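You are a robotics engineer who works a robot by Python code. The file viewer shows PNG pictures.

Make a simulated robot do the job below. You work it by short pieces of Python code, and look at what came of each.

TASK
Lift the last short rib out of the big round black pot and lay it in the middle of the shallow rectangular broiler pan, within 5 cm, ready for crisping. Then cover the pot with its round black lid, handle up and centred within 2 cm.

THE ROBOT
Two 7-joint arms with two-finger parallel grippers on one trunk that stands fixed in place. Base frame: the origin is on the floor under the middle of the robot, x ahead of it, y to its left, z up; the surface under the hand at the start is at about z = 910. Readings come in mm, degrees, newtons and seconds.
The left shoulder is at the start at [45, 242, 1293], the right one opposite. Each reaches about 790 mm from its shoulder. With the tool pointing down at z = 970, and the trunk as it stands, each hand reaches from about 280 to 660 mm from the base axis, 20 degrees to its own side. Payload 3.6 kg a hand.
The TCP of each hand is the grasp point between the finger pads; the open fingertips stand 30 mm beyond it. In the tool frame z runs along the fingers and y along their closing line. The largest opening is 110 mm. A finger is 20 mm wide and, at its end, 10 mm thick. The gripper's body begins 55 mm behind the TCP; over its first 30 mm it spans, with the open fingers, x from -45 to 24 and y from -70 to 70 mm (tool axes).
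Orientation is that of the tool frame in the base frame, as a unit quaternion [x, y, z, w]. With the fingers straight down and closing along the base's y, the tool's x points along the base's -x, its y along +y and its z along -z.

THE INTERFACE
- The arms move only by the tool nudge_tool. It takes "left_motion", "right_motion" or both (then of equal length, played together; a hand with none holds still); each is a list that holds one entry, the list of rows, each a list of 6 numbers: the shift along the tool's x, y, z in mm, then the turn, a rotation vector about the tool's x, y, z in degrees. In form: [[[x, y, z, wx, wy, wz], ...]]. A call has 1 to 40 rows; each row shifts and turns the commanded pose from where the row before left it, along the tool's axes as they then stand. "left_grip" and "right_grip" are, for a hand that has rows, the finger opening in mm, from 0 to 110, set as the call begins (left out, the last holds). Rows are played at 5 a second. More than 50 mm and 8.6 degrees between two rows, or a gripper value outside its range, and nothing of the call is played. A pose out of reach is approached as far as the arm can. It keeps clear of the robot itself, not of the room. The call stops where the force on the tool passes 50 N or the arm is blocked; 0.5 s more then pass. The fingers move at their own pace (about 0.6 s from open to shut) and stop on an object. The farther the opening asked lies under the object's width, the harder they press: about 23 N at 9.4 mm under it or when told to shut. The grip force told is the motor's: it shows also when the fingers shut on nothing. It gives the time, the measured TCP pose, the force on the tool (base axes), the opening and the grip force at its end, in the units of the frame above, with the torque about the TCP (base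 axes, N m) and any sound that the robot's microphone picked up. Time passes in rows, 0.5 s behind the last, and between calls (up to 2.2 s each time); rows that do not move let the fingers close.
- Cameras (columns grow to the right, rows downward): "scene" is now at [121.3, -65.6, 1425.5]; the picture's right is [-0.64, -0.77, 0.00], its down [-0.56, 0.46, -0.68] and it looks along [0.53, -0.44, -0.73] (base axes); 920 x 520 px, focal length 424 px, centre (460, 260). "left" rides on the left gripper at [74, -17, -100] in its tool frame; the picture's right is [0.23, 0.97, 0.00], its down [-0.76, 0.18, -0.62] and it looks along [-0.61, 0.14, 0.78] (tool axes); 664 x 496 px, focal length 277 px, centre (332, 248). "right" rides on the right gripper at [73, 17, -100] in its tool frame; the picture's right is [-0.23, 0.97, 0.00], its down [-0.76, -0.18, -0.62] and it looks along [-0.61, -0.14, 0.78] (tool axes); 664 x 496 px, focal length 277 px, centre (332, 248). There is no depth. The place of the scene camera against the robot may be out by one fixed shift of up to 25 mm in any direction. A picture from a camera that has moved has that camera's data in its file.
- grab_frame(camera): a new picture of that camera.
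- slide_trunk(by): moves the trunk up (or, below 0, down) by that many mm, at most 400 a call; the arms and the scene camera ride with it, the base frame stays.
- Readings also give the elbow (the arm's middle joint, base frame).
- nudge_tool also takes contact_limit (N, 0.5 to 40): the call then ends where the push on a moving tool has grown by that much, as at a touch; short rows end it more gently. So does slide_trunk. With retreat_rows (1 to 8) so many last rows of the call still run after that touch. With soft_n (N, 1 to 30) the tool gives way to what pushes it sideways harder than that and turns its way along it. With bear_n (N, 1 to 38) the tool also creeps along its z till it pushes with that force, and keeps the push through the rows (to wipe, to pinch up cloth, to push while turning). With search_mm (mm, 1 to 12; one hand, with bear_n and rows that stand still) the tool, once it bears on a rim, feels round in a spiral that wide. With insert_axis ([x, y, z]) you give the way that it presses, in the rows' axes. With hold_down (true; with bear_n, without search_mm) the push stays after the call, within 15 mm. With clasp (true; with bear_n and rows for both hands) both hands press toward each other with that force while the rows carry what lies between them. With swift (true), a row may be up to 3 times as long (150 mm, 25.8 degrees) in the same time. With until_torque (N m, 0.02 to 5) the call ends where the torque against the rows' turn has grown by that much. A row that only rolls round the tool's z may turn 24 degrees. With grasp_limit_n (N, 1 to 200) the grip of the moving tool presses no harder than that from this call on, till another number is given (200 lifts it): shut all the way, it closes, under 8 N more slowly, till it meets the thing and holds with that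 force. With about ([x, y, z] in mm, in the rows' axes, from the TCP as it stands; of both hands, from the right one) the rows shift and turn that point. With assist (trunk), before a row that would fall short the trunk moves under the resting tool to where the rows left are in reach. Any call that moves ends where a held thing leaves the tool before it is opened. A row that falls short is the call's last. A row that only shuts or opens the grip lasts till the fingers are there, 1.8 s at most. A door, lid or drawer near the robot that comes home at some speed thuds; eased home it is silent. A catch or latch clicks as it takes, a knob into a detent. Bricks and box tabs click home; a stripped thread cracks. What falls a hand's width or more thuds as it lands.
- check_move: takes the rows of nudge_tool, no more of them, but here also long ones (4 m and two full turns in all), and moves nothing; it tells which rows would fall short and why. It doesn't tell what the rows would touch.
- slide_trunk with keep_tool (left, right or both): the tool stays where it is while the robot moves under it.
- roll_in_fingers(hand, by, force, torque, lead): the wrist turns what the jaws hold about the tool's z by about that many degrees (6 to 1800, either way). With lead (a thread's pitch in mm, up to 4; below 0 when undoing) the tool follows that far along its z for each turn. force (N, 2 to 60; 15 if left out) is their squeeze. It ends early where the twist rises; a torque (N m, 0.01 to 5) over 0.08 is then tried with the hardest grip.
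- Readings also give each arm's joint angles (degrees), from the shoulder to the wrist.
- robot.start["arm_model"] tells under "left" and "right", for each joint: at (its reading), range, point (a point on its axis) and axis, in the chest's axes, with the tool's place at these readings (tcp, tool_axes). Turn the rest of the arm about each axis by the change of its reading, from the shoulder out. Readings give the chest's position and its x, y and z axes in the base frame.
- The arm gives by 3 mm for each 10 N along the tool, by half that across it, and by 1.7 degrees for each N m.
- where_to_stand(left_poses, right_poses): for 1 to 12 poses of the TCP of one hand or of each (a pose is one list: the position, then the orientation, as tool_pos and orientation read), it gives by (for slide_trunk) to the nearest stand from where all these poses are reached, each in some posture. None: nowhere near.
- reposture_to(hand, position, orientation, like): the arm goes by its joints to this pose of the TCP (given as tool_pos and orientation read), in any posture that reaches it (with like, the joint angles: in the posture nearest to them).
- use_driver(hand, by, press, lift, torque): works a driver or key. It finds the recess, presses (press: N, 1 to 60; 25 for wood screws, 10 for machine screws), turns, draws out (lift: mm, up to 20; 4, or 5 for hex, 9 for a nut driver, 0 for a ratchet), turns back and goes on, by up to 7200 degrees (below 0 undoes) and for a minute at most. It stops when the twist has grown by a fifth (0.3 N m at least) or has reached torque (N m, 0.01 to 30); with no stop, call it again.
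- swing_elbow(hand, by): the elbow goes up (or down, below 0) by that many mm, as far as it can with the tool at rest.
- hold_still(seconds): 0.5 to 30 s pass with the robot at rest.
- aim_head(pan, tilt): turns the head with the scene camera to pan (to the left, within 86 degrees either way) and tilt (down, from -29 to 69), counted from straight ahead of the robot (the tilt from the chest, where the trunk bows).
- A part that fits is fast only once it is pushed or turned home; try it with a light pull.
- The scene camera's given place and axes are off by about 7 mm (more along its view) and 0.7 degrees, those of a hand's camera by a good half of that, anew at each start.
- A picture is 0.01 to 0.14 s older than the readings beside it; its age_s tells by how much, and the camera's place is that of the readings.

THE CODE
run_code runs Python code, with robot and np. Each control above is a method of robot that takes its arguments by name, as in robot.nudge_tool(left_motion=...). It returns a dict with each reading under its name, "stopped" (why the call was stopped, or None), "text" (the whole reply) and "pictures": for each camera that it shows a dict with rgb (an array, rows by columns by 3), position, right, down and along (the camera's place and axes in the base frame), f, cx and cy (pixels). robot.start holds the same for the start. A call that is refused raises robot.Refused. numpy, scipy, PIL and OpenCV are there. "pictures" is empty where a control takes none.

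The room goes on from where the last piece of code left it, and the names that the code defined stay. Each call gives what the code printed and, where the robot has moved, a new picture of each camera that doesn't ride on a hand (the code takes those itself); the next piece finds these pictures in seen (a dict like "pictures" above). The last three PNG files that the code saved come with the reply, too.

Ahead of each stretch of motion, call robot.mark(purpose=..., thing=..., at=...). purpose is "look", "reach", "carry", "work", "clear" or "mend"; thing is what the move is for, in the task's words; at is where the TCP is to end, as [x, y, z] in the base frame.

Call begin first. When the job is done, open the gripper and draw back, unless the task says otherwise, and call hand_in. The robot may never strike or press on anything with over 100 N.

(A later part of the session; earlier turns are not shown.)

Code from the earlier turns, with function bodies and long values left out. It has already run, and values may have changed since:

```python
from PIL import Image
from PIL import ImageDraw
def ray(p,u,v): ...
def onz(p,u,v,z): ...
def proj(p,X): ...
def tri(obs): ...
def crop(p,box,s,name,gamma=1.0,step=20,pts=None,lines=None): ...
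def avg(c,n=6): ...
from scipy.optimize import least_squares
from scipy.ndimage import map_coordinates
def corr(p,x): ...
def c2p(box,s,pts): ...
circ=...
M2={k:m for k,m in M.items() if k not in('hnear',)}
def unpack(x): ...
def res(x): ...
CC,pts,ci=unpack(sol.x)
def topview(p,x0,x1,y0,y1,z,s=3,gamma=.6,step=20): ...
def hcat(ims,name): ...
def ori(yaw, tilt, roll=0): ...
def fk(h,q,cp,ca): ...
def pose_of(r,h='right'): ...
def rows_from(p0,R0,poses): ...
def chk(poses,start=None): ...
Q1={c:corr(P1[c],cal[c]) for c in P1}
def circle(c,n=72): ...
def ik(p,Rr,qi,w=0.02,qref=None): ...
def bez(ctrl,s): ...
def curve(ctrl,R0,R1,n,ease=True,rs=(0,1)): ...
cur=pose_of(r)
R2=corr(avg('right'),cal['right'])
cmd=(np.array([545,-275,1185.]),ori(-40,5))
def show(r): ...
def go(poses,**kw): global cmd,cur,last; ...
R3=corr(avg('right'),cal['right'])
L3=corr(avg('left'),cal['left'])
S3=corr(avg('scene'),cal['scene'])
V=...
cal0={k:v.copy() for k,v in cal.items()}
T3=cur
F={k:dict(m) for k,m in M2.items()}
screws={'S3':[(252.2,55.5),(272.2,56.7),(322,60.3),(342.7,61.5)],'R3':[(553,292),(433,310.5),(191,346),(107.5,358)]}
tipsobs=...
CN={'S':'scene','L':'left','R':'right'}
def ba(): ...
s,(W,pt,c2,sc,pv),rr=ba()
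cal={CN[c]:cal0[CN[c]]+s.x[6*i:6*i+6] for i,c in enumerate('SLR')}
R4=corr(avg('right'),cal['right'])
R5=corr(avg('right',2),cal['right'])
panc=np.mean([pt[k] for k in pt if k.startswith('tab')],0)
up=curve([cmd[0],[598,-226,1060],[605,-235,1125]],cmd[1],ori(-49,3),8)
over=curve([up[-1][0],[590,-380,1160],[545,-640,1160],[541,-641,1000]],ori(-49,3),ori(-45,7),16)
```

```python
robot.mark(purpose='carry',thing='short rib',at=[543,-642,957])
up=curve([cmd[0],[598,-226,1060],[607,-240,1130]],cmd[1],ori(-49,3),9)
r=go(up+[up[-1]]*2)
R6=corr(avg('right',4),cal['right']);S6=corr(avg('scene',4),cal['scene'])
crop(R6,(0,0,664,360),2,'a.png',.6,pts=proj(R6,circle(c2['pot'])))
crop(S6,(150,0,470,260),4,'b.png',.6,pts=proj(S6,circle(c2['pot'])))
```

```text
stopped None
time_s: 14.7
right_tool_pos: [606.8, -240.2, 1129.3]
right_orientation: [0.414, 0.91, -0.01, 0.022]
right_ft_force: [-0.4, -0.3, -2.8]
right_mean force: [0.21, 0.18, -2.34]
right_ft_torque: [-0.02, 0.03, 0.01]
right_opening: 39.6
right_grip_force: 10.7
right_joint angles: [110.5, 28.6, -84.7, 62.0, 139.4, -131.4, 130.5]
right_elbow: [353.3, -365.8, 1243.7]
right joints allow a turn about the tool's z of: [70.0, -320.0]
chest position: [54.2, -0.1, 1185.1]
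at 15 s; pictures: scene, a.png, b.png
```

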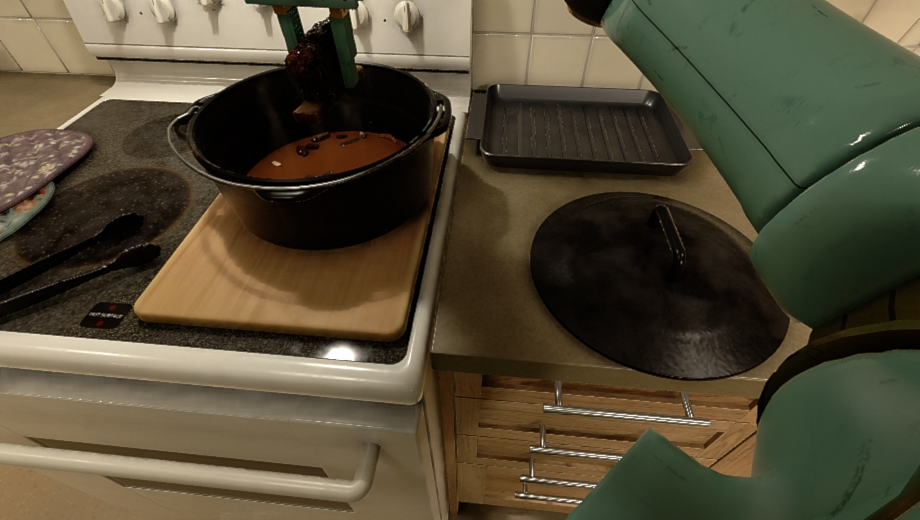

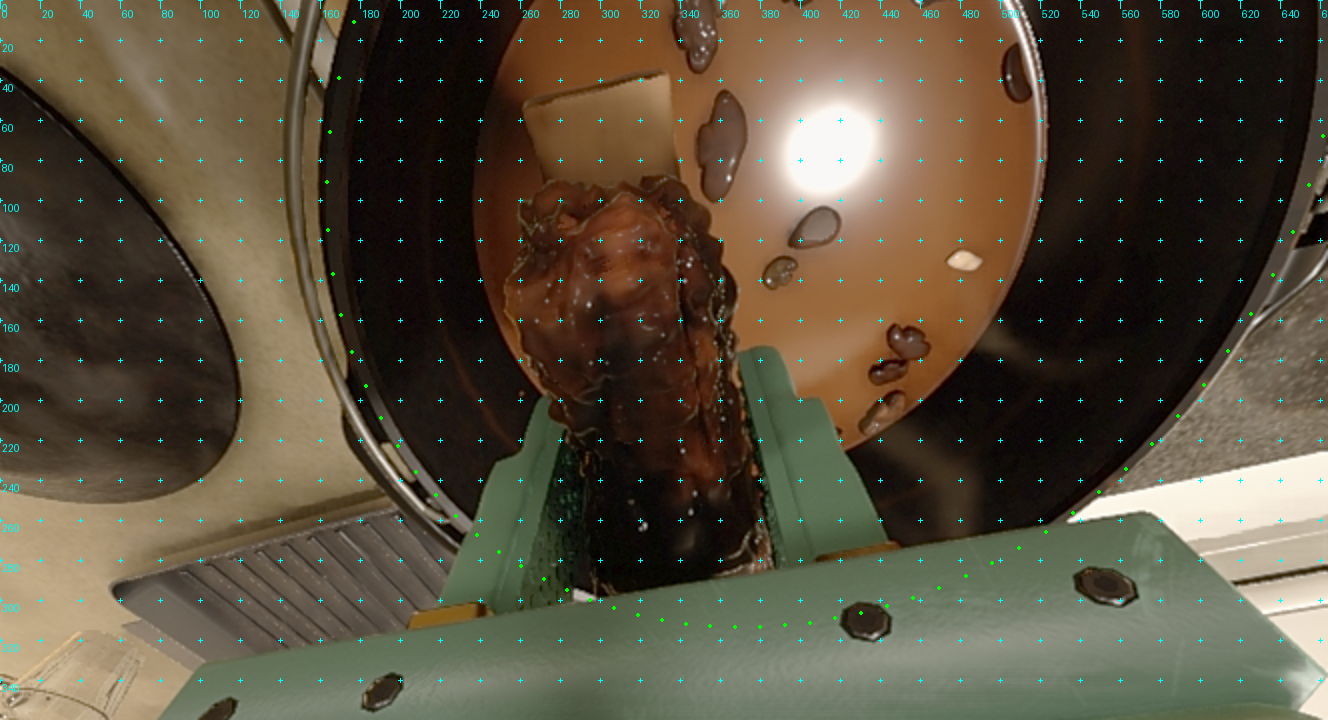

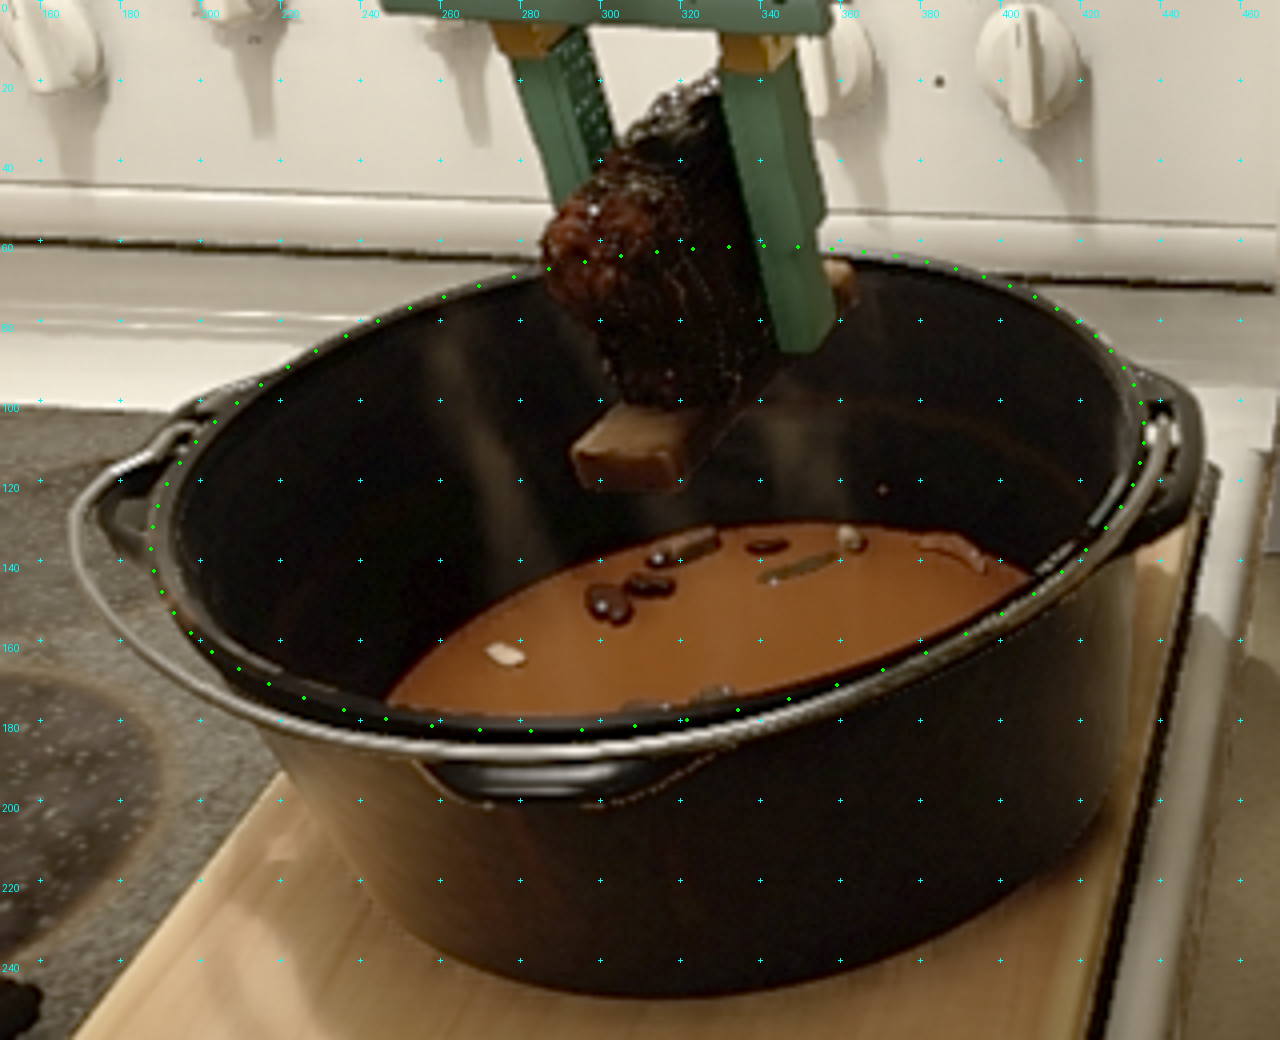

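```python
over=curve([cmd[0],[510,-345,1135],[450,-500,1120],[540,-639,1040],[542,-641,976]],cmd[1],ori(-47,5),19)
ok=True
for p,Rr in over:
    cs=p+Rr.apply([[x,y,45] for x in(-65,0,80) for y in(-25,25)])
    d=np.linalg.norm(cs[:,:2]-c2['pot'][:2],axis=1).min()
    print(p.round(),round(d),round(cs[:,2].min()),round(991-p[:2]@[.7,-.713]))
    if d<195 and cs[:,2].min()<1070: ok=False
t=chk(over+[([542,-641,950],ori(-47,5))],cmd)['text'];print(ok,t)
if ok and t.startswith('every'):
    robot.mark(purpose='carry',thing='short rib',at=[542,-641,957])
    r=go(over)
    R7=corr(avg('right',4),cal['right']);S7=corr(avg('scene',4),cal['scene']);L7=corr(avg('left',4),cal['left'])
    crop(R7,(0,0,664,360),2,'a.png',.6,pts=proj(R7,[[panc[0],panc[1],915]]+[pt[k] for k in pt if k.startswith('tab')]))
```

```text
[ 604. -243. 1130.] 33 1081 395
[ 597. -251. 1130.] 39 1081 394
[ 586. -265. 1131.] 52 1081 392
[ 572. -283. 1131.] 72 1081 389
[ 557. -306. 1130.] 97 1080 383
[ 541. -334. 1128.] 126 1078 374
[ 527. -365. 1124.] 158 1074 362
[ 516. -399. 1119.] 192 1069 345
[ 508. -436. 1111.] 221 1061 325
[ 504. -472. 1101.] 247 1050 302
[ 504. -508. 1088.] 272 1037 276
[ 507. -541. 1074.] 295 1023 250
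[ 513. -571. 1057.] 316 1006 224
[ 521. -597. 1040.] 334 989 201
[ 529. -616. 1023.] 347 971 181
[ 536. -630. 1006.] 357 954 167
[ 540. -638.  991.] 362 939 158
[ 542. -641.  980.] 364 928 155
[ 542. -641.  976.] 364 924 155
False every row is in reach
at 15 s; pictures: scene
```

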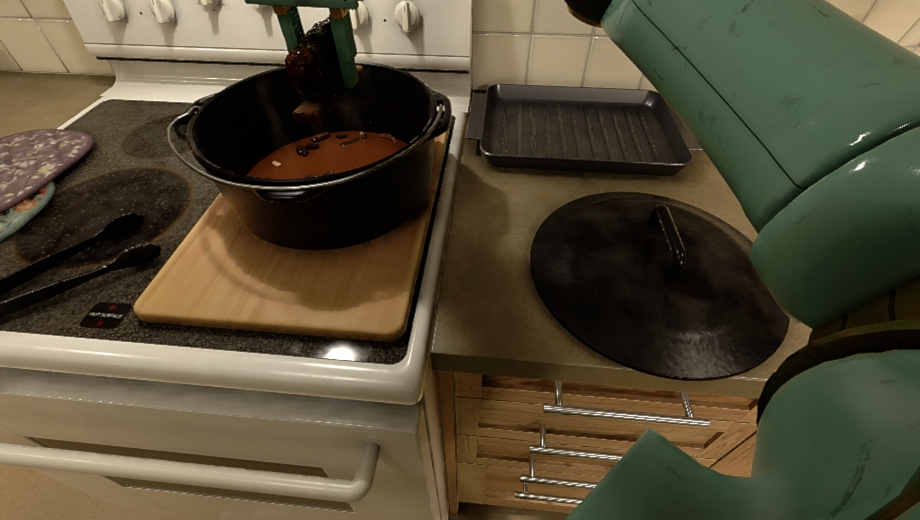

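```python
robot.mark(purpose='look',thing='broiler pan',at=[607,-240,1130])
r=robot.aim_head(pan=-35,tilt=17);show(r)
```

```text
stopped None
time_s: 16.1
right_tool_pos: [606.8, -240.2, 1129.3]
right_orientation: [0.414, 0.91, -0.01, 0.022]
right_ft_force: [-0.6, -0.3, -3.4]
right_ft_torque: [0.04, -0.01, 0.03]
right_opening: 39.6
right_grip_force: 11.5
right_joint angles: [110.5, 28.6, -84.7, 62.0, 139.4, -131.4, 130.5]
right_elbow: [353.3, -365.8, 1243.7]
chest position: [54.3, -0.2, 1185.1]
at 16 s; pictures: scene
```

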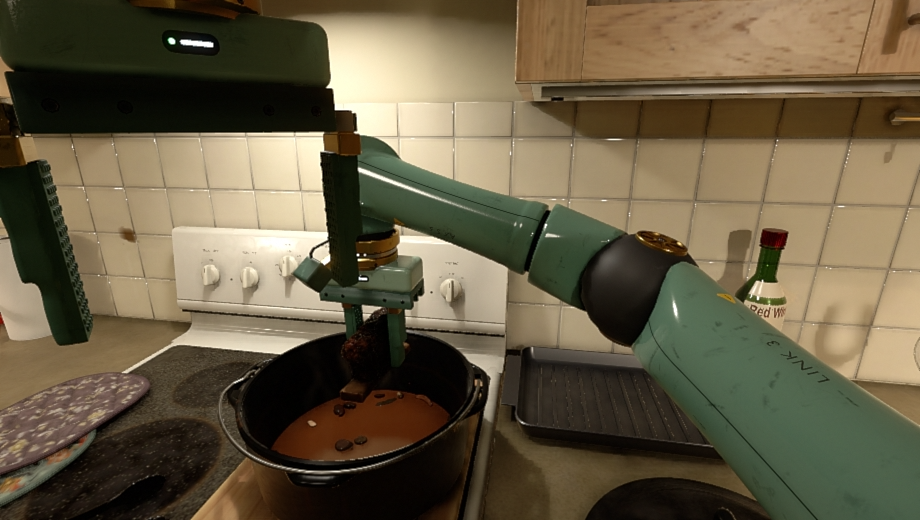

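```python
S7=corr(avg('scene',4),cal['scene']);print(S7['position'],S7['along'])
def onplane(p,u,v,n,c):
    o,d=ray(p,u,v);n=np.array(n);return o+d*(c-o@n)/(d@n)
nw=np.array([.704,-.710,0]);ns=np.array([.710,.704,0])
wall=onz(W['S'],465,131.5,908)@nw;print(wall,onz(W['S'],760,145,908)@nw)
for uv in ((515,81),(700,79),(530,86),(535,100),(700,98)):
    print(uv,[onplane(S7,*uv,nw,wall-d).round() for d in (0,250,300,350)])
print('wrist top',onplane(S7,368,136,[1,0,0],600))
crop(S7,(300,40,700,280),3,'a.png',.7)
```

```text
[ 179.38  -63.69 1366.25] [ 0.78 -0.55 -0.3 ]
999.4440641548799 1003.4143335969976
(515, 81) [array([ 798., -617., 1448.]), array([ 611., -450., 1423.]), array([ 574., -416., 1418.]), array([ 536., -383., 1413.])]
(700, 79) [array([ 579., -834., 1445.]), array([ 458., -601., 1421.]), array([ 434., -555., 1416.]), array([ 410., -508., 1411.])]
(530, 86) [array([ 778., -636., 1439.]), array([ 597., -463., 1417.]), array([ 561., -429., 1413.]), array([ 525., -394., 1408.])]
(535, 100) [array([ 771., -643., 1415.]), array([ 593., -468., 1400.]), array([ 557., -433., 1397.]), array([ 521., -398., 1395.])]
(700, 98) [array([ 575., -837., 1415.]), array([ 456., -604., 1400.]), array([ 432., -557., 1397.]), array([ 408., -510., 1394.])]
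wrist top [ 600.   -243.8  1359.39]
at 16 s; pictures: a.png
```

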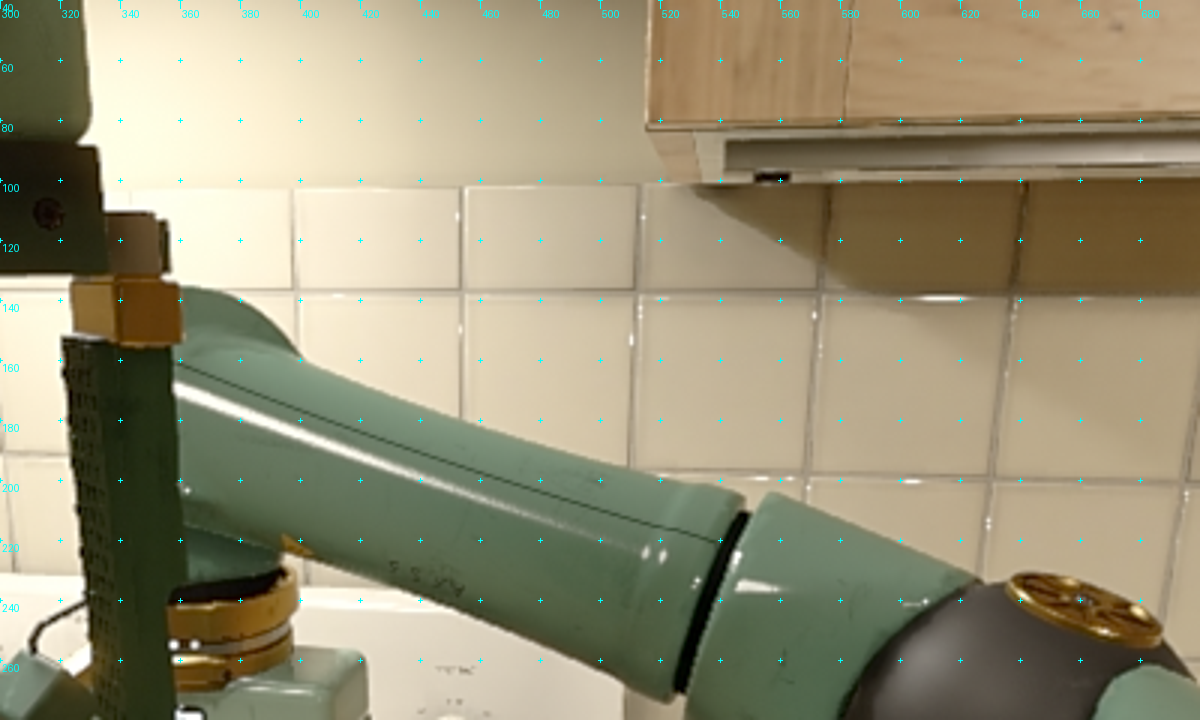

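```python
over=curve([cmd[0],[525,-345,1135],[470,-510,1135],[542,-640,1055],[544,-642,976]],cmd[1],ori(-47,5),19)
t=chk(over+[([544,-642,950],ori(-47,5))],cmd)['text'];print(t)
if t.startswith('every'):
    robot.mark(purpose='carry',thing='short rib',at=[544,-642,957])
    r=go(over)
    R8=corr(avg('right',4),cal['right']);S8=corr(avg('scene',4),cal['scene']);L8=corr(avg('left',4),cal['left'])
    crop(R8,(0,0,664,360),2,'a.png',.6,pts=proj(R8,[[panc[0],panc[1],915]]+[pt[k] for k in pt if k.startswith('tab')]))
```

```text
every row is in reach
stopped None
time_s: 20.3
right_tool_pos: [542.8, -643.5, 976.0]
right_orientation: [0.399, 0.916, -0.015, 0.038]
right_ft_force: [-0.3, 0.5, -1.2]
right_ft_torque: [0.01, 0.0, 0.03]
right_opening: 39.6
right_grip_force: 10.8
right_joint angles: [92.3, 49.6, -69.4, 20.2, 105.7, -105.2, 50.0]
right_elbow: [296.6, -460.6, 1167.7]
right joints allow a turn about the tool's z of: [130.0, -220.0]
chest position: [55.2, -0.2, 1182.9]
at 20 s; pictures: scene, a.png
```

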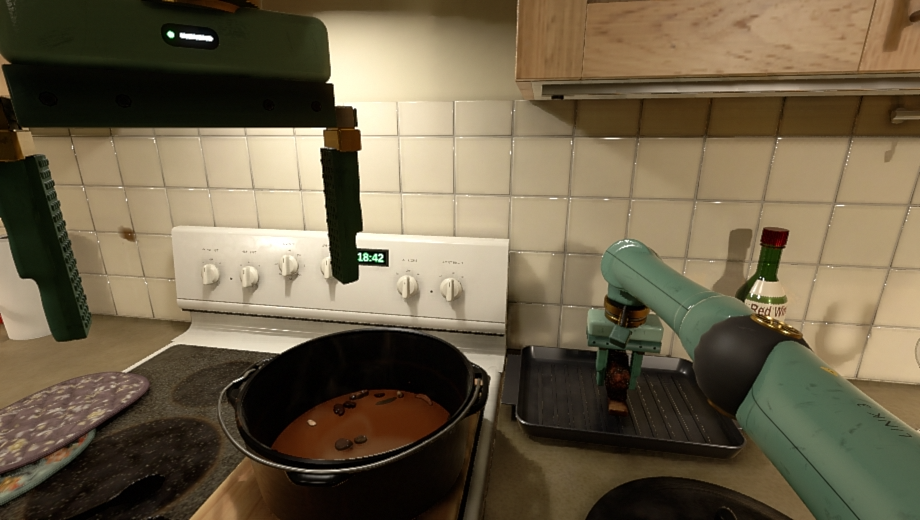

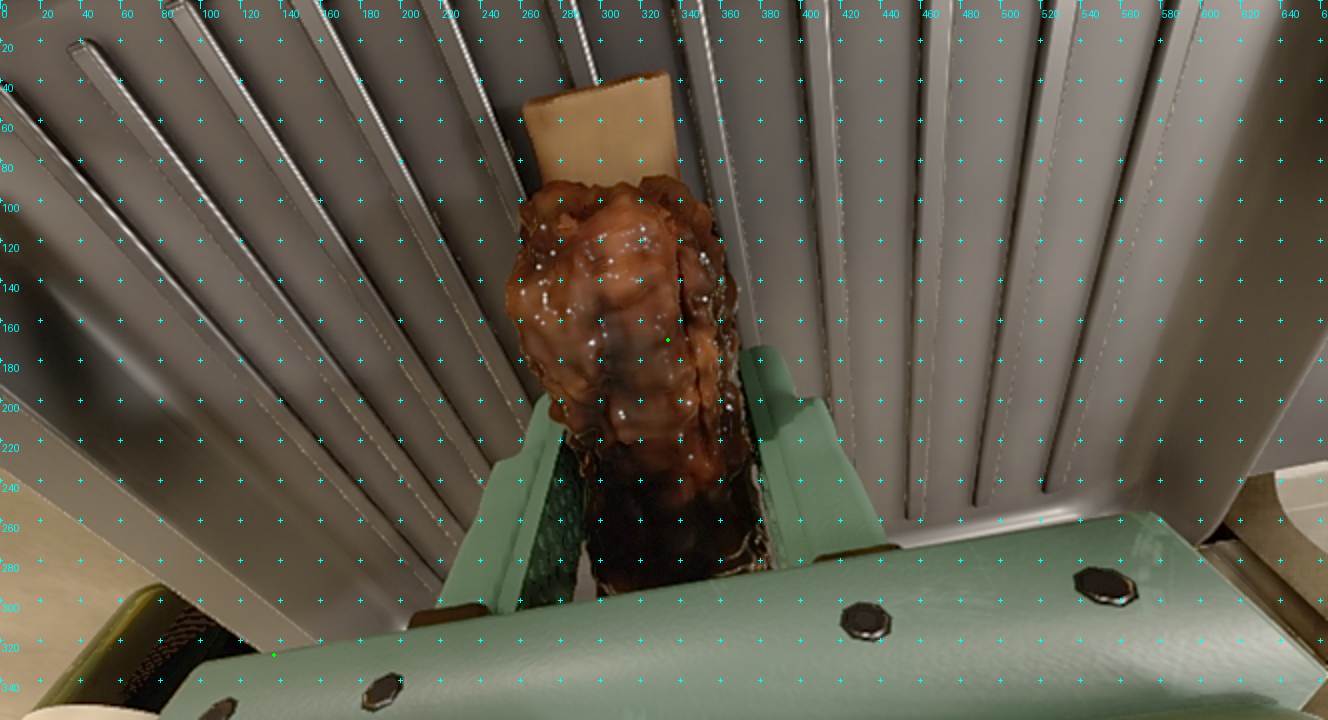

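```python
dn=curve([cmd[0],[542,-638,967]],cmd[1],ori(-23,5),4,ease=False)
dn+=[(np.array([542,-638,z]),ori(-23,5)) for z in np.arange(965,942,-2.)]
t=chk(dn,cmd)['text'];print(t)
if t.startswith('every'):
    robot.mark(purpose='carry',thing='short rib',at=[542,-638,957])
    r=go(dn,contact_limit=3)
    R9=corr(avg('right',4),cal['right']);S9=corr(avg('scene',4),cal['scene'])
    crop(R9,(0,0,664,360),2,'a.png',.6);crop(S9,(490,290,760,470),4,'b.png',.6)
```

```text
every row is in reach
stopped stopped in row 9 (right hand): the force on the tool changed by as much as was asked; the commanded pose now lies on the row's line, as far along as the tool got
time_s: 22.6
right_tool_pos: [542.1, -638.6, 960.9]
right_orientation: [0.198, 0.979, -0.008, 0.042]
right_ft_force: [-0.5, -1.1, 0.0]
right_ft_torque: [0.02, 0.0, 0.01]
right_opening: 39.5
right_grip_force: 9.9
right_joint angles: [87.7, 53.0, -65.8, 27.3, 106.4, -104.1, 28.4]
right_elbow: [282.2, -476.1, 1153.6]
right joints allow a turn about the tool's z of: [140.0, -200.0]
chest position: [55.0, 0.0, 1182.8]
stopped in row 9 (right hand): the force on the tool changed by as much as was asked; the commanded pose now lies on the row's line, as far along as the tool got
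at 23 s; pictures: scene, a.png, b.png
```

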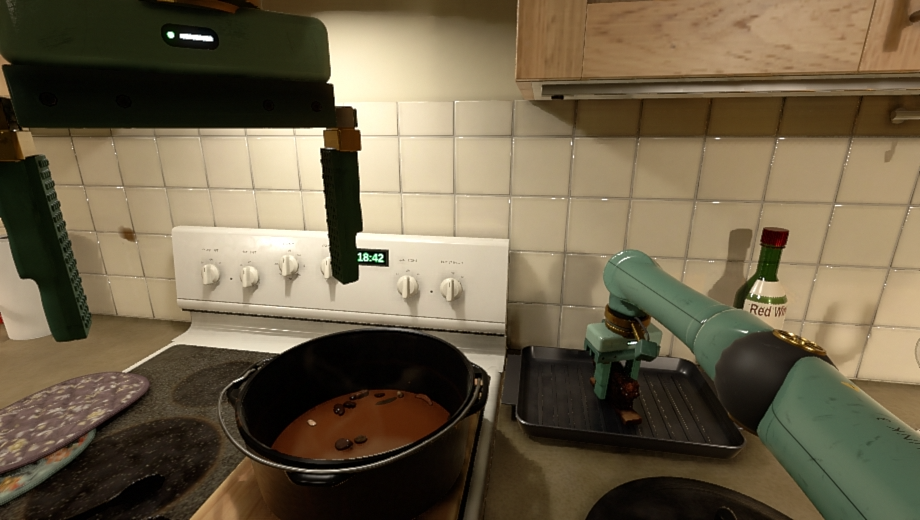

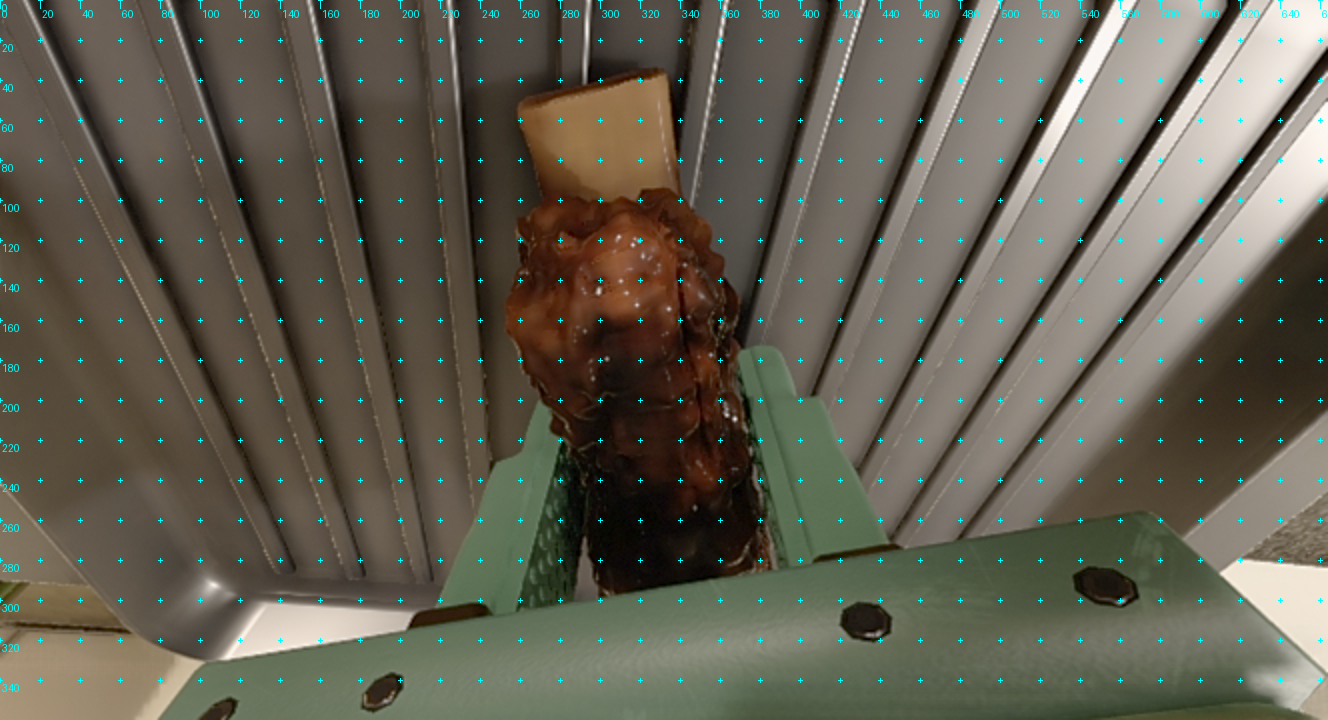

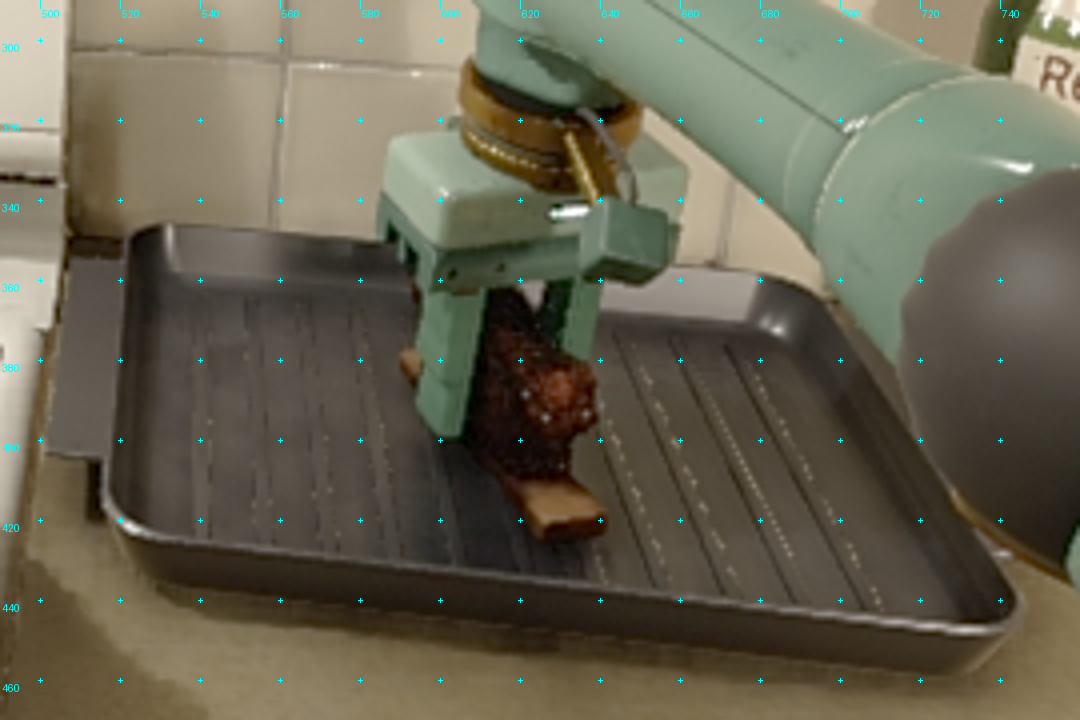

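```python
hd=np.array([np.cos(np.radians(-43.5)),np.sin(np.radians(-43.5)),0]);hn=np.array([-hd[1],hd[0],0])
def sideview(p,c,hd,s=6,gamma=.45):
    a=np.arange(-80,80,1/s);z=np.arange(1010,920,-1/s)
    Z,A=np.meshgrid(z,a,indexing='ij')
    X=np.array([c[0],c[1],0])+A.ravel()[:,None]*hd+Z.ravel()[:,None]*[0,0,1]
    uv=proj(p,X)-.5
    im=np.stack([map_coordinates(p['rgb'][...,i].astype(float),[uv[:,1],uv[:,0]],order=1).reshape(Z.shape) for i in range(3)],-1)
    im=Image.fromarray(np.clip(400*(im/255)**gamma,0,255).astype(np.uint8));d=ImageDraw.Draw(im)
    for zz in range(930,1010,10):
        d.text((2,(1010-zz)*s),str(zz),fill='cyan')
        for aa in range(-60,80,20):
            u,v=(aa+80)*s,(1010-zz)*s;d.line([(u-2,v),(u+2,v)],fill='cyan')
    return im
sideview(W['R2'],c2['lid'],hd).save('a.png')
crop(W['S1'],(620,180,720,300),8,'b.png',.45,10)
crop(W['R1'],(230,30,350,170),7,'c.png',.45,10)
for t in (0,5,10):
  for yaw in (-43.5,-20,0):
    a=curve([cur[0],[540,-636,1090],[330,-510,1130],[272,-463,1060]],cur[1],ori(-43.5,t),14)
    b=[([272,-464,985],ori(-43.5,t))]+curve([[272,-464,985],[272,-464,1170],[400,-390,1170],[655,-236,1160]],ori(-43.5,t),ori(yaw,t),20)+[([655,-236,1115],ori(yaw,t))]
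    print(t,yaw,chk(a+b,cur)['text'])
```

```text
0 -43.5 right hand would fall short: row 31, 32, 33, 34, 35, 36 (row 31: joint 2 at its end (1 is at the shoulder); short by 20.0 mm and 0.0 degrees; another posture of the arm reaches the last pose; with assist the robot looks for a place from which the rows are in reach)
0 -20 right hand would fall short: row 31, 32, 33, 34, 35, 36 (row 31: joint 2 at its end (1 is at the shoulder); short by 20.0 mm and 1.0 degrees; another posture of the arm reaches the last pose; with assist the robot looks for a place from which the rows are in reach)
0 0 right hand would fall short: row 31, 32, 33, 34, 35, 36 (row 31: joint 2 at its end (1 is at the shoulder); short by 20.0 mm and 2.0 degrees; another posture of the arm reaches the last pose; with assist the robot looks for a place from which the rows are in reach)
5 -43.5 every row is in reach
5 -20 every row is in reach
5 0 every row is in reach
10 -43.5 every row is in reach
10 -20 every row is in reach
10 0 every row is in reach
at 23 s; pictures: scene, a.png, b.png, c.png
```

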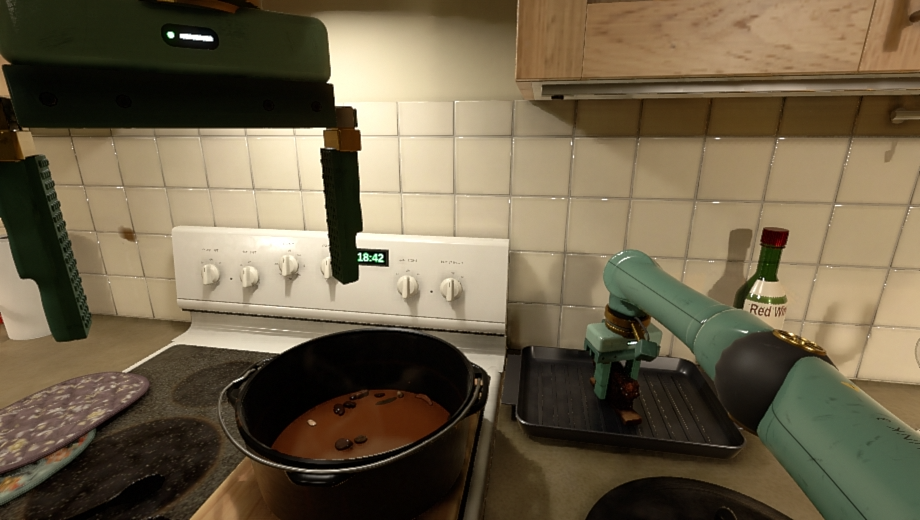

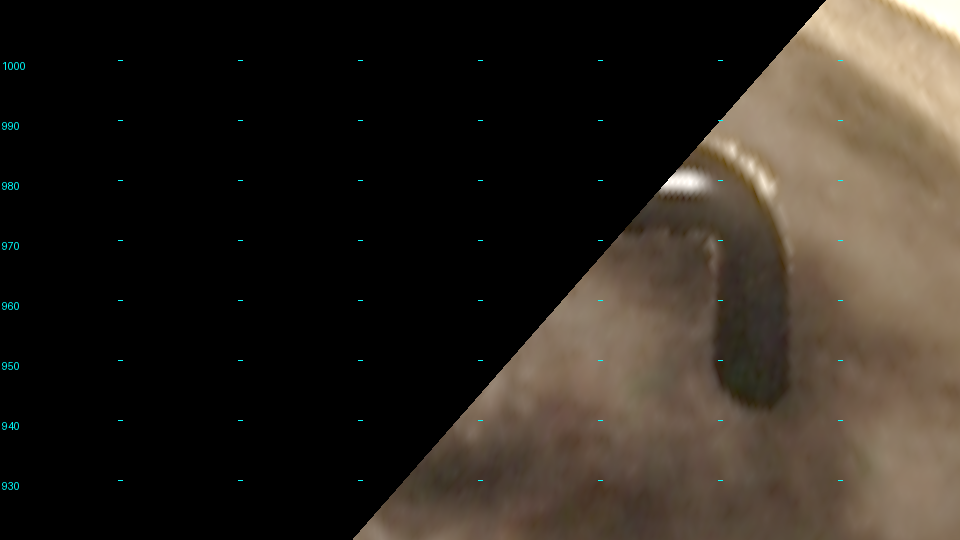

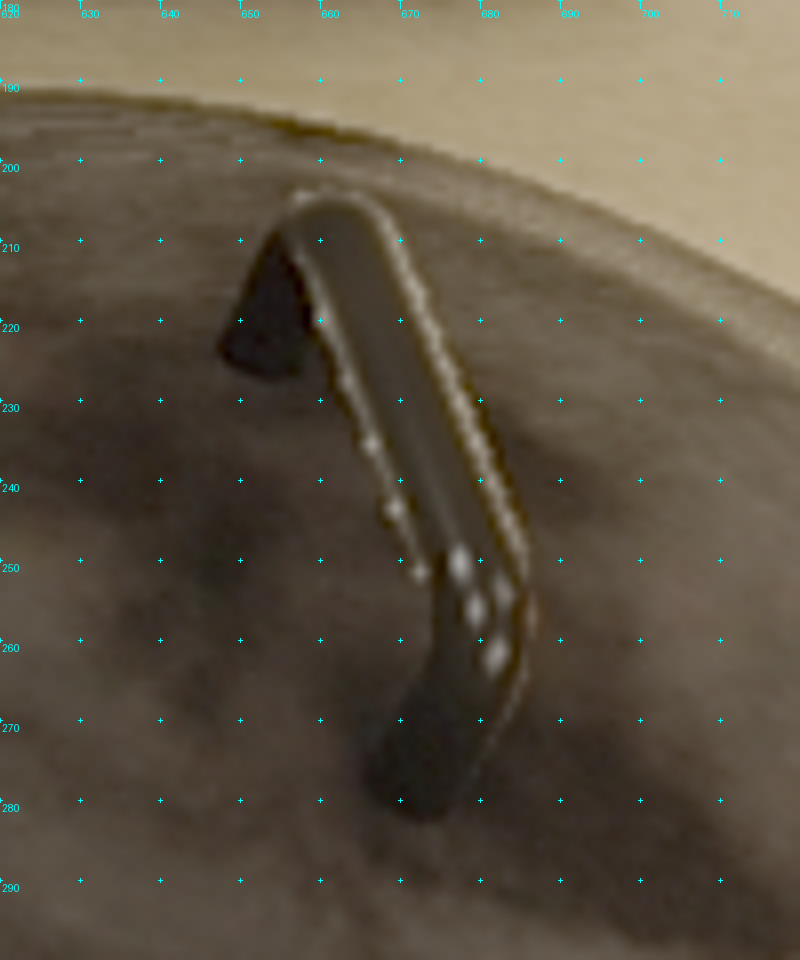

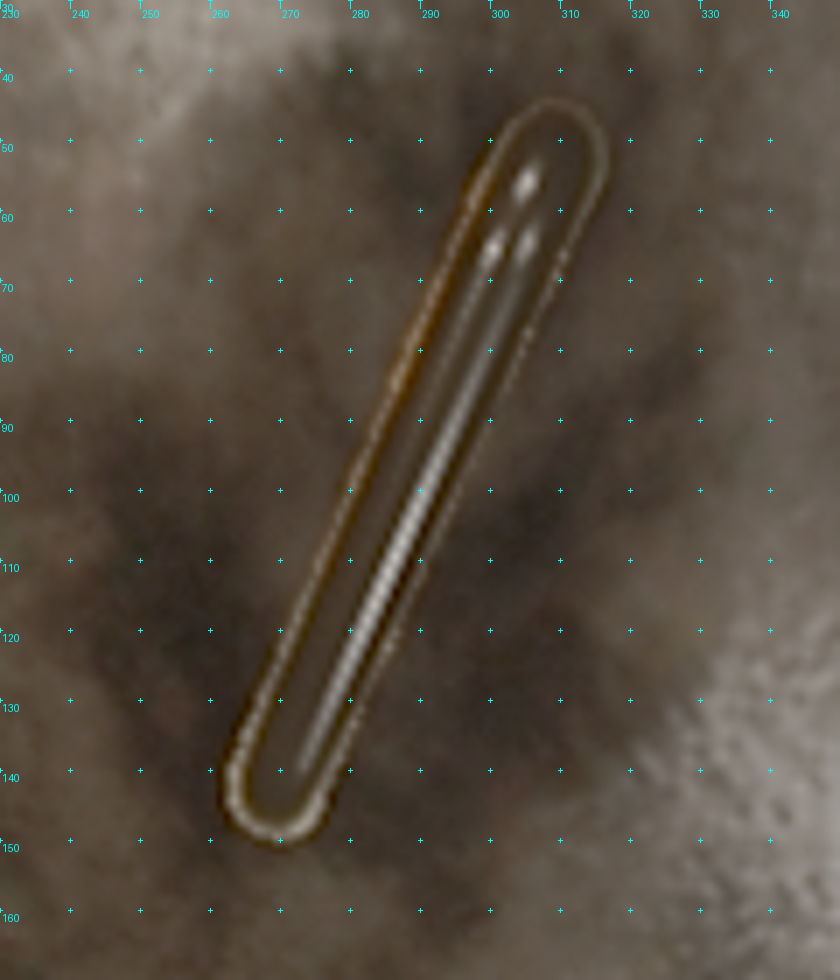

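```python
cmd=(np.array([542,-638,961.]),ori(-23,5))
robot.mark(purpose='clear',thing='short rib',at=[532,-633,1040])
a1=[cmd,cmd]+curve([cmd[0],[539,-637,1005],[532,-633,1040]],cmd[1],ori(-23,6),5)
a2=curve([a1[-1][0],[500,-615,1100],[290,-480,1130],[268,-459,1060]],a1[-1][1],ori(-43.5,10),13)
b=[([272,-464,985],ori(-43.5,10))]+curve([[272,-464,985],[272,-464,1170],[400,-390,1170],[655,-236,1160]],ori(-43.5,10),ori(-20,10),15)+[([655,-236,1115],ori(-20,10))]
t=chk(a1+a2+b,cmd)['text'];print(t)
if t.startswith('every'):
    r=go(a1,right_grip=66)
    R10=corr(avg('right',4),cal['right'])
    if not r['stopped']:
        robot.mark(purpose='reach',thing='round black lid',at=[272,-464,987])
        r=go(a2)
        R11=corr(avg('right'),cal['right']);T11=cur
        crop(R11,(0,0,664,360),2,'b.png',.6,pts=proj(R11,circle(c2['lid'])))
    crop(R10,(0,0,664,360),2,'a.png',.6,pts=proj(R10,[[panc[0],panc[1],915]]+[pt[k] for k in pt if k.startswith('tab')]))
```

```text
every row is in reach
stopped None
time_s: 24.7
right_tool_pos: [531.5, -632.2, 1040.4]
right_orientation: [0.198, 0.979, -0.012, 0.051]
right_ft_force: [0.4, 0.0, -0.7]
right_ft_torque: [0.01, -0.01, 0.01]
right_opening: 66.3
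right_grip_force: 0.2
right_joint angles: [94.0, 58.6, -63.9, 39.6, 110.5, -117.9, 41.0]
right_elbow: [259.7, -493.7, 1180.9]
right joints allow a turn about the tool's z of: [130.0, -210.0]
chest position: [55.1, 0.0, 1182.8]
stopped None
time_s: 27.7
right_tool_pos: [268.5, -458.0, 1059.8]
right_orientation: [0.369, 0.925, -0.033, 0.082]
right_ft_force: [0.4, 0.1, -0.5]
right_ft_torque: [0.0, -0.01, -0.02]
right_opening: 66.3
right_grip_force: 0.1
right_joint angles: [97.3, 112.5, -72.9, 139.2, 133.1, -119.1, 110.3]
right_elbow: [-18.7, -541.2, 1191.2]
right joints allow a turn about the tool's z of: [100.0, -310.0]
chest position: [54.8, 0.0, 1183.2]
at 28 s; pictures: scene, b.png, a.png
```

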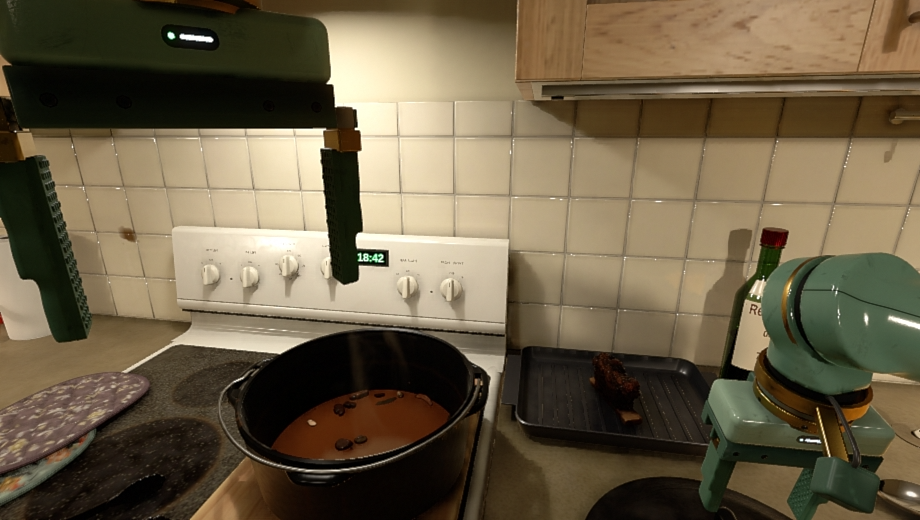

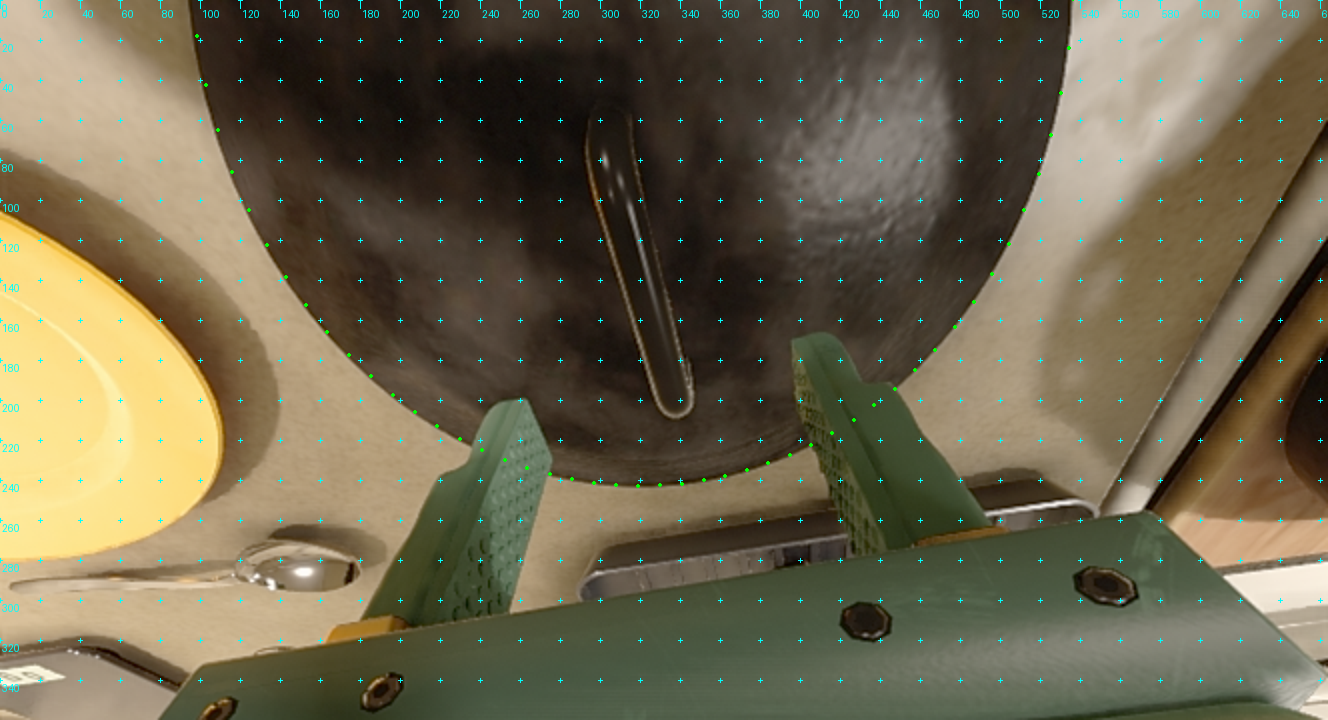

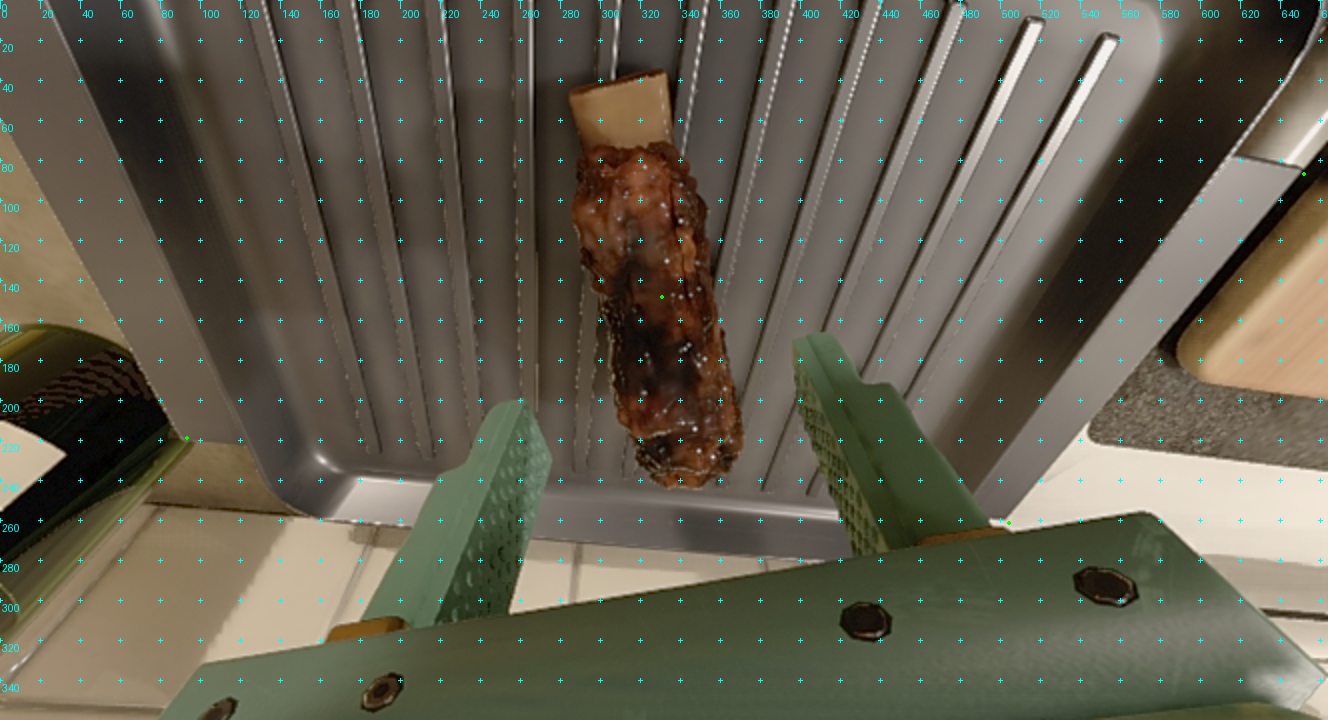

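```python
from scipy.ndimage import gaussian_filter
def snap(p,c,angs,w=7,minc=25):
    g=gaussian_filter(255*(p['rgb'].mean(-1)/255)**.8,.6);o=[]
    for a in np.radians(angs):
        e=np.array([np.cos(a),np.sin(a),0]);X=c[:3]+c[3]*e
        if (X-p['position'])@p['along']<20: continue
        uv=proj(p,X)[0];t=proj(p,X+[-e[1],e[0],0])[0]-uv;t/=np.linalg.norm(t);n=np.array([-t[1],t[0]])
        if (proj(p,X+e)[0]-uv)@n<0:n=-n
        if not(w<uv[0]<g.shape[1]-w and w<uv[1]<g.shape[0]-w):continue
        s=np.arange(-w,w,.25);q=uv+s[:,None]*n
        v=map_coordinates(g,[q[:,1]-.5,q[:,0]-.5],order=1);d=v[8:]-v[:-8];i=d.argmax()
        if d[i]>minc and 0<i<len(d)-1:o.append(tuple(q[i+4]))
    return o
from matplotlib.path import Path as MP
```

```text
Traceback (most recent call last):
  File "code30", line 15, in <module>
    from matplotlib.path import Path as MP
ModuleNotFoundError: No module named 'matplotlib'
at 28 s; pictures: none, as the robot has not moved
```

```python
def rebase(p,name): return corr(p,cal0[name]-cal[name])
A=np.arange(0,360,6)
e11=[q for q in snap(R11,c2['lid'],A,4) if q[0]<230 or 280<q[0]<395 or q[0]>452]
e6=[q for q in snap(R6,c2['pot'],np.arange(0,360,3),6,18) if (q[0]<175 and q[1]<150) or (q[0]>540 and 168<q[1]<255)]
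e3=[q for q in snap(W['R3'],c2['pot'],np.arange(0,360,3),12,18) if (q[0]<215 and 15<q[1]<235) or (q[0]>600 and 200<q[1]<280)]
e2=[q for q in snap(W['R2'],c2['pot'],np.arange(0,360,4),6,18) if (q[0]<335 and q[1]<75) or (330<q[0]<480 and 240<q[1]<280) or (q[0]>570 and 150<q[1]<220)]
crop(R6,(0,0,664,360),2,'a.png',.6,pts=e6);crop(R3,(0,0,664,360),2,'b.png',.6,pts=e3)
V.update(R6=rebase(R6,'right'),R10=rebase(R10,'right'),R11=rebase(R11,'right'))
circ['lid']['R11']=e11;circ['pot']['R6']=e6;circ['pot']['R3']=e3;circ['pot']['R2']=e2
circ['lid']['R2']=snap(W['R2'],c2['lid'],np.arange(0,360,12),5)
circ['lid']['R6']=snap(R6,c2['lid'],np.arange(0,360,12),5)
F['white']['R6']=(482,130);F['tabLnear']['R10']=(651,84.5);F['tabRfar']['R10']=(94.5,220)
s,(W,pt,c3,sc,pv),rr=ba()
cal2={CN[c]:cal0[CN[c]]+s.x[6*i:6*i+6] for i,c in enumerate('SLR')}
print(cal2,c3,pt['counter'],s.cost,sep='\n')
for k,v in rr.items():
    if k.startswith(('pot','lidR')):print(k,np.array(v).round(1))
hcat([topview(W[v],200,340,-535,-395,979,4,.45,10) for v in ('R11','R1')],'c.png')
```

```text
{'scene': array([-4.12, 12.49, -5.29, -0.13, -0.17,  0.24]), 'left': array([-0.06,  5.5 ,  3.71,  0.01,  0.21, -0.17]), 'right': array([-0.13,  1.72,  7.18,  0.45,  0.02,  0.2 ])}
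{'lid': array([ 272.58, -463.79,  914.34,  152.05]), 'pot': array([ 654.79, -234.1 , 1049.06,  150.09]), 'sauce': array([ 655.61, -234.48,  944.13,  133.33])}
[ 356.86 -180.5   906.43]
121.13220074844364
lidR [-0.2 -1.2  0.5  0.9  0.1 -0.8 -0.  -0.1 -0.6 -1.5 -0.   0.6  0.2]
lidR1 [ 0.3 -0.1 -0.6 -0.5  0.3  0.8 -0.5  0.1 -0.5]
lidR2 [-0.2  0.5  1.   0.7  0.7  0.6  0.8 -0.1 -0.4 -0.2 -0.3 -0.4 -0.4]
lidR11 [ 0.1  0.2  0.2  0.3  0.  -0.2 -0.1 -0.1 -0.1  0.1  0.3  0.1  0.3  0.   0.3 -0.1 -0.1 -0.   0.   0.1 -0.2  0.1 -0.7  0.2  0.7 -0.5 -0.   0.5  0.1]
lidR6 [ 0.   0.6  0.9  1.1  0.7  1.6 -0.1 -0.9 -0.9 -0.8 -0.5]
potS [ 0.3  1.2  0.6 -0.6 -1.1 -1.9 -2.4 -1.8 -1.1 -0.3 -0.6 -0.5 -0.5 -1.1 -0.1  0.9  0.3  0.4 -1.  -2.3]
potL [ 0.6 -0.2 -1.2 -0.6  1.8 -0.1 -0.3 -0.8 -1.2 -0.3 -0.   0.4  0.6  1.5  1.6  0.2]
potR3 [ 0.8  2.2  0.9  0.7 -0.4 -0.3 -0.4 -0.2 -0.1 -0.1 -0.1 -0.1  0.3  0.3  0.2  0.4  0.4]
potR2 [-3.6  1.5 -4.2  0.5  0.6 -4.2 -4.3 -0.1  0.   0.1 -0.   0.2 -0.1 -4.8 -4.9  2.3  0.5  1.   0.2  0.7  1.1  1.2  1.2  0.8  0.8 -0.2 -4.5 -4.  -5.
 -5.1  0.3]
potS3 [ 0.1 -0.4 -0.3  1.6 -0.  -0.  -1.  -0.3  0.8  1.7  1.5  1.5 -0.4]
potR6 [ 0.7  0.5 -0.1  0.3 -0.  -0.1 -0.2 -0.3 -0.4 -0.2 -0.1 -0.2  0.   0.2  0.2]
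at 28 s; pictures: a.png, b.png, c.png
```

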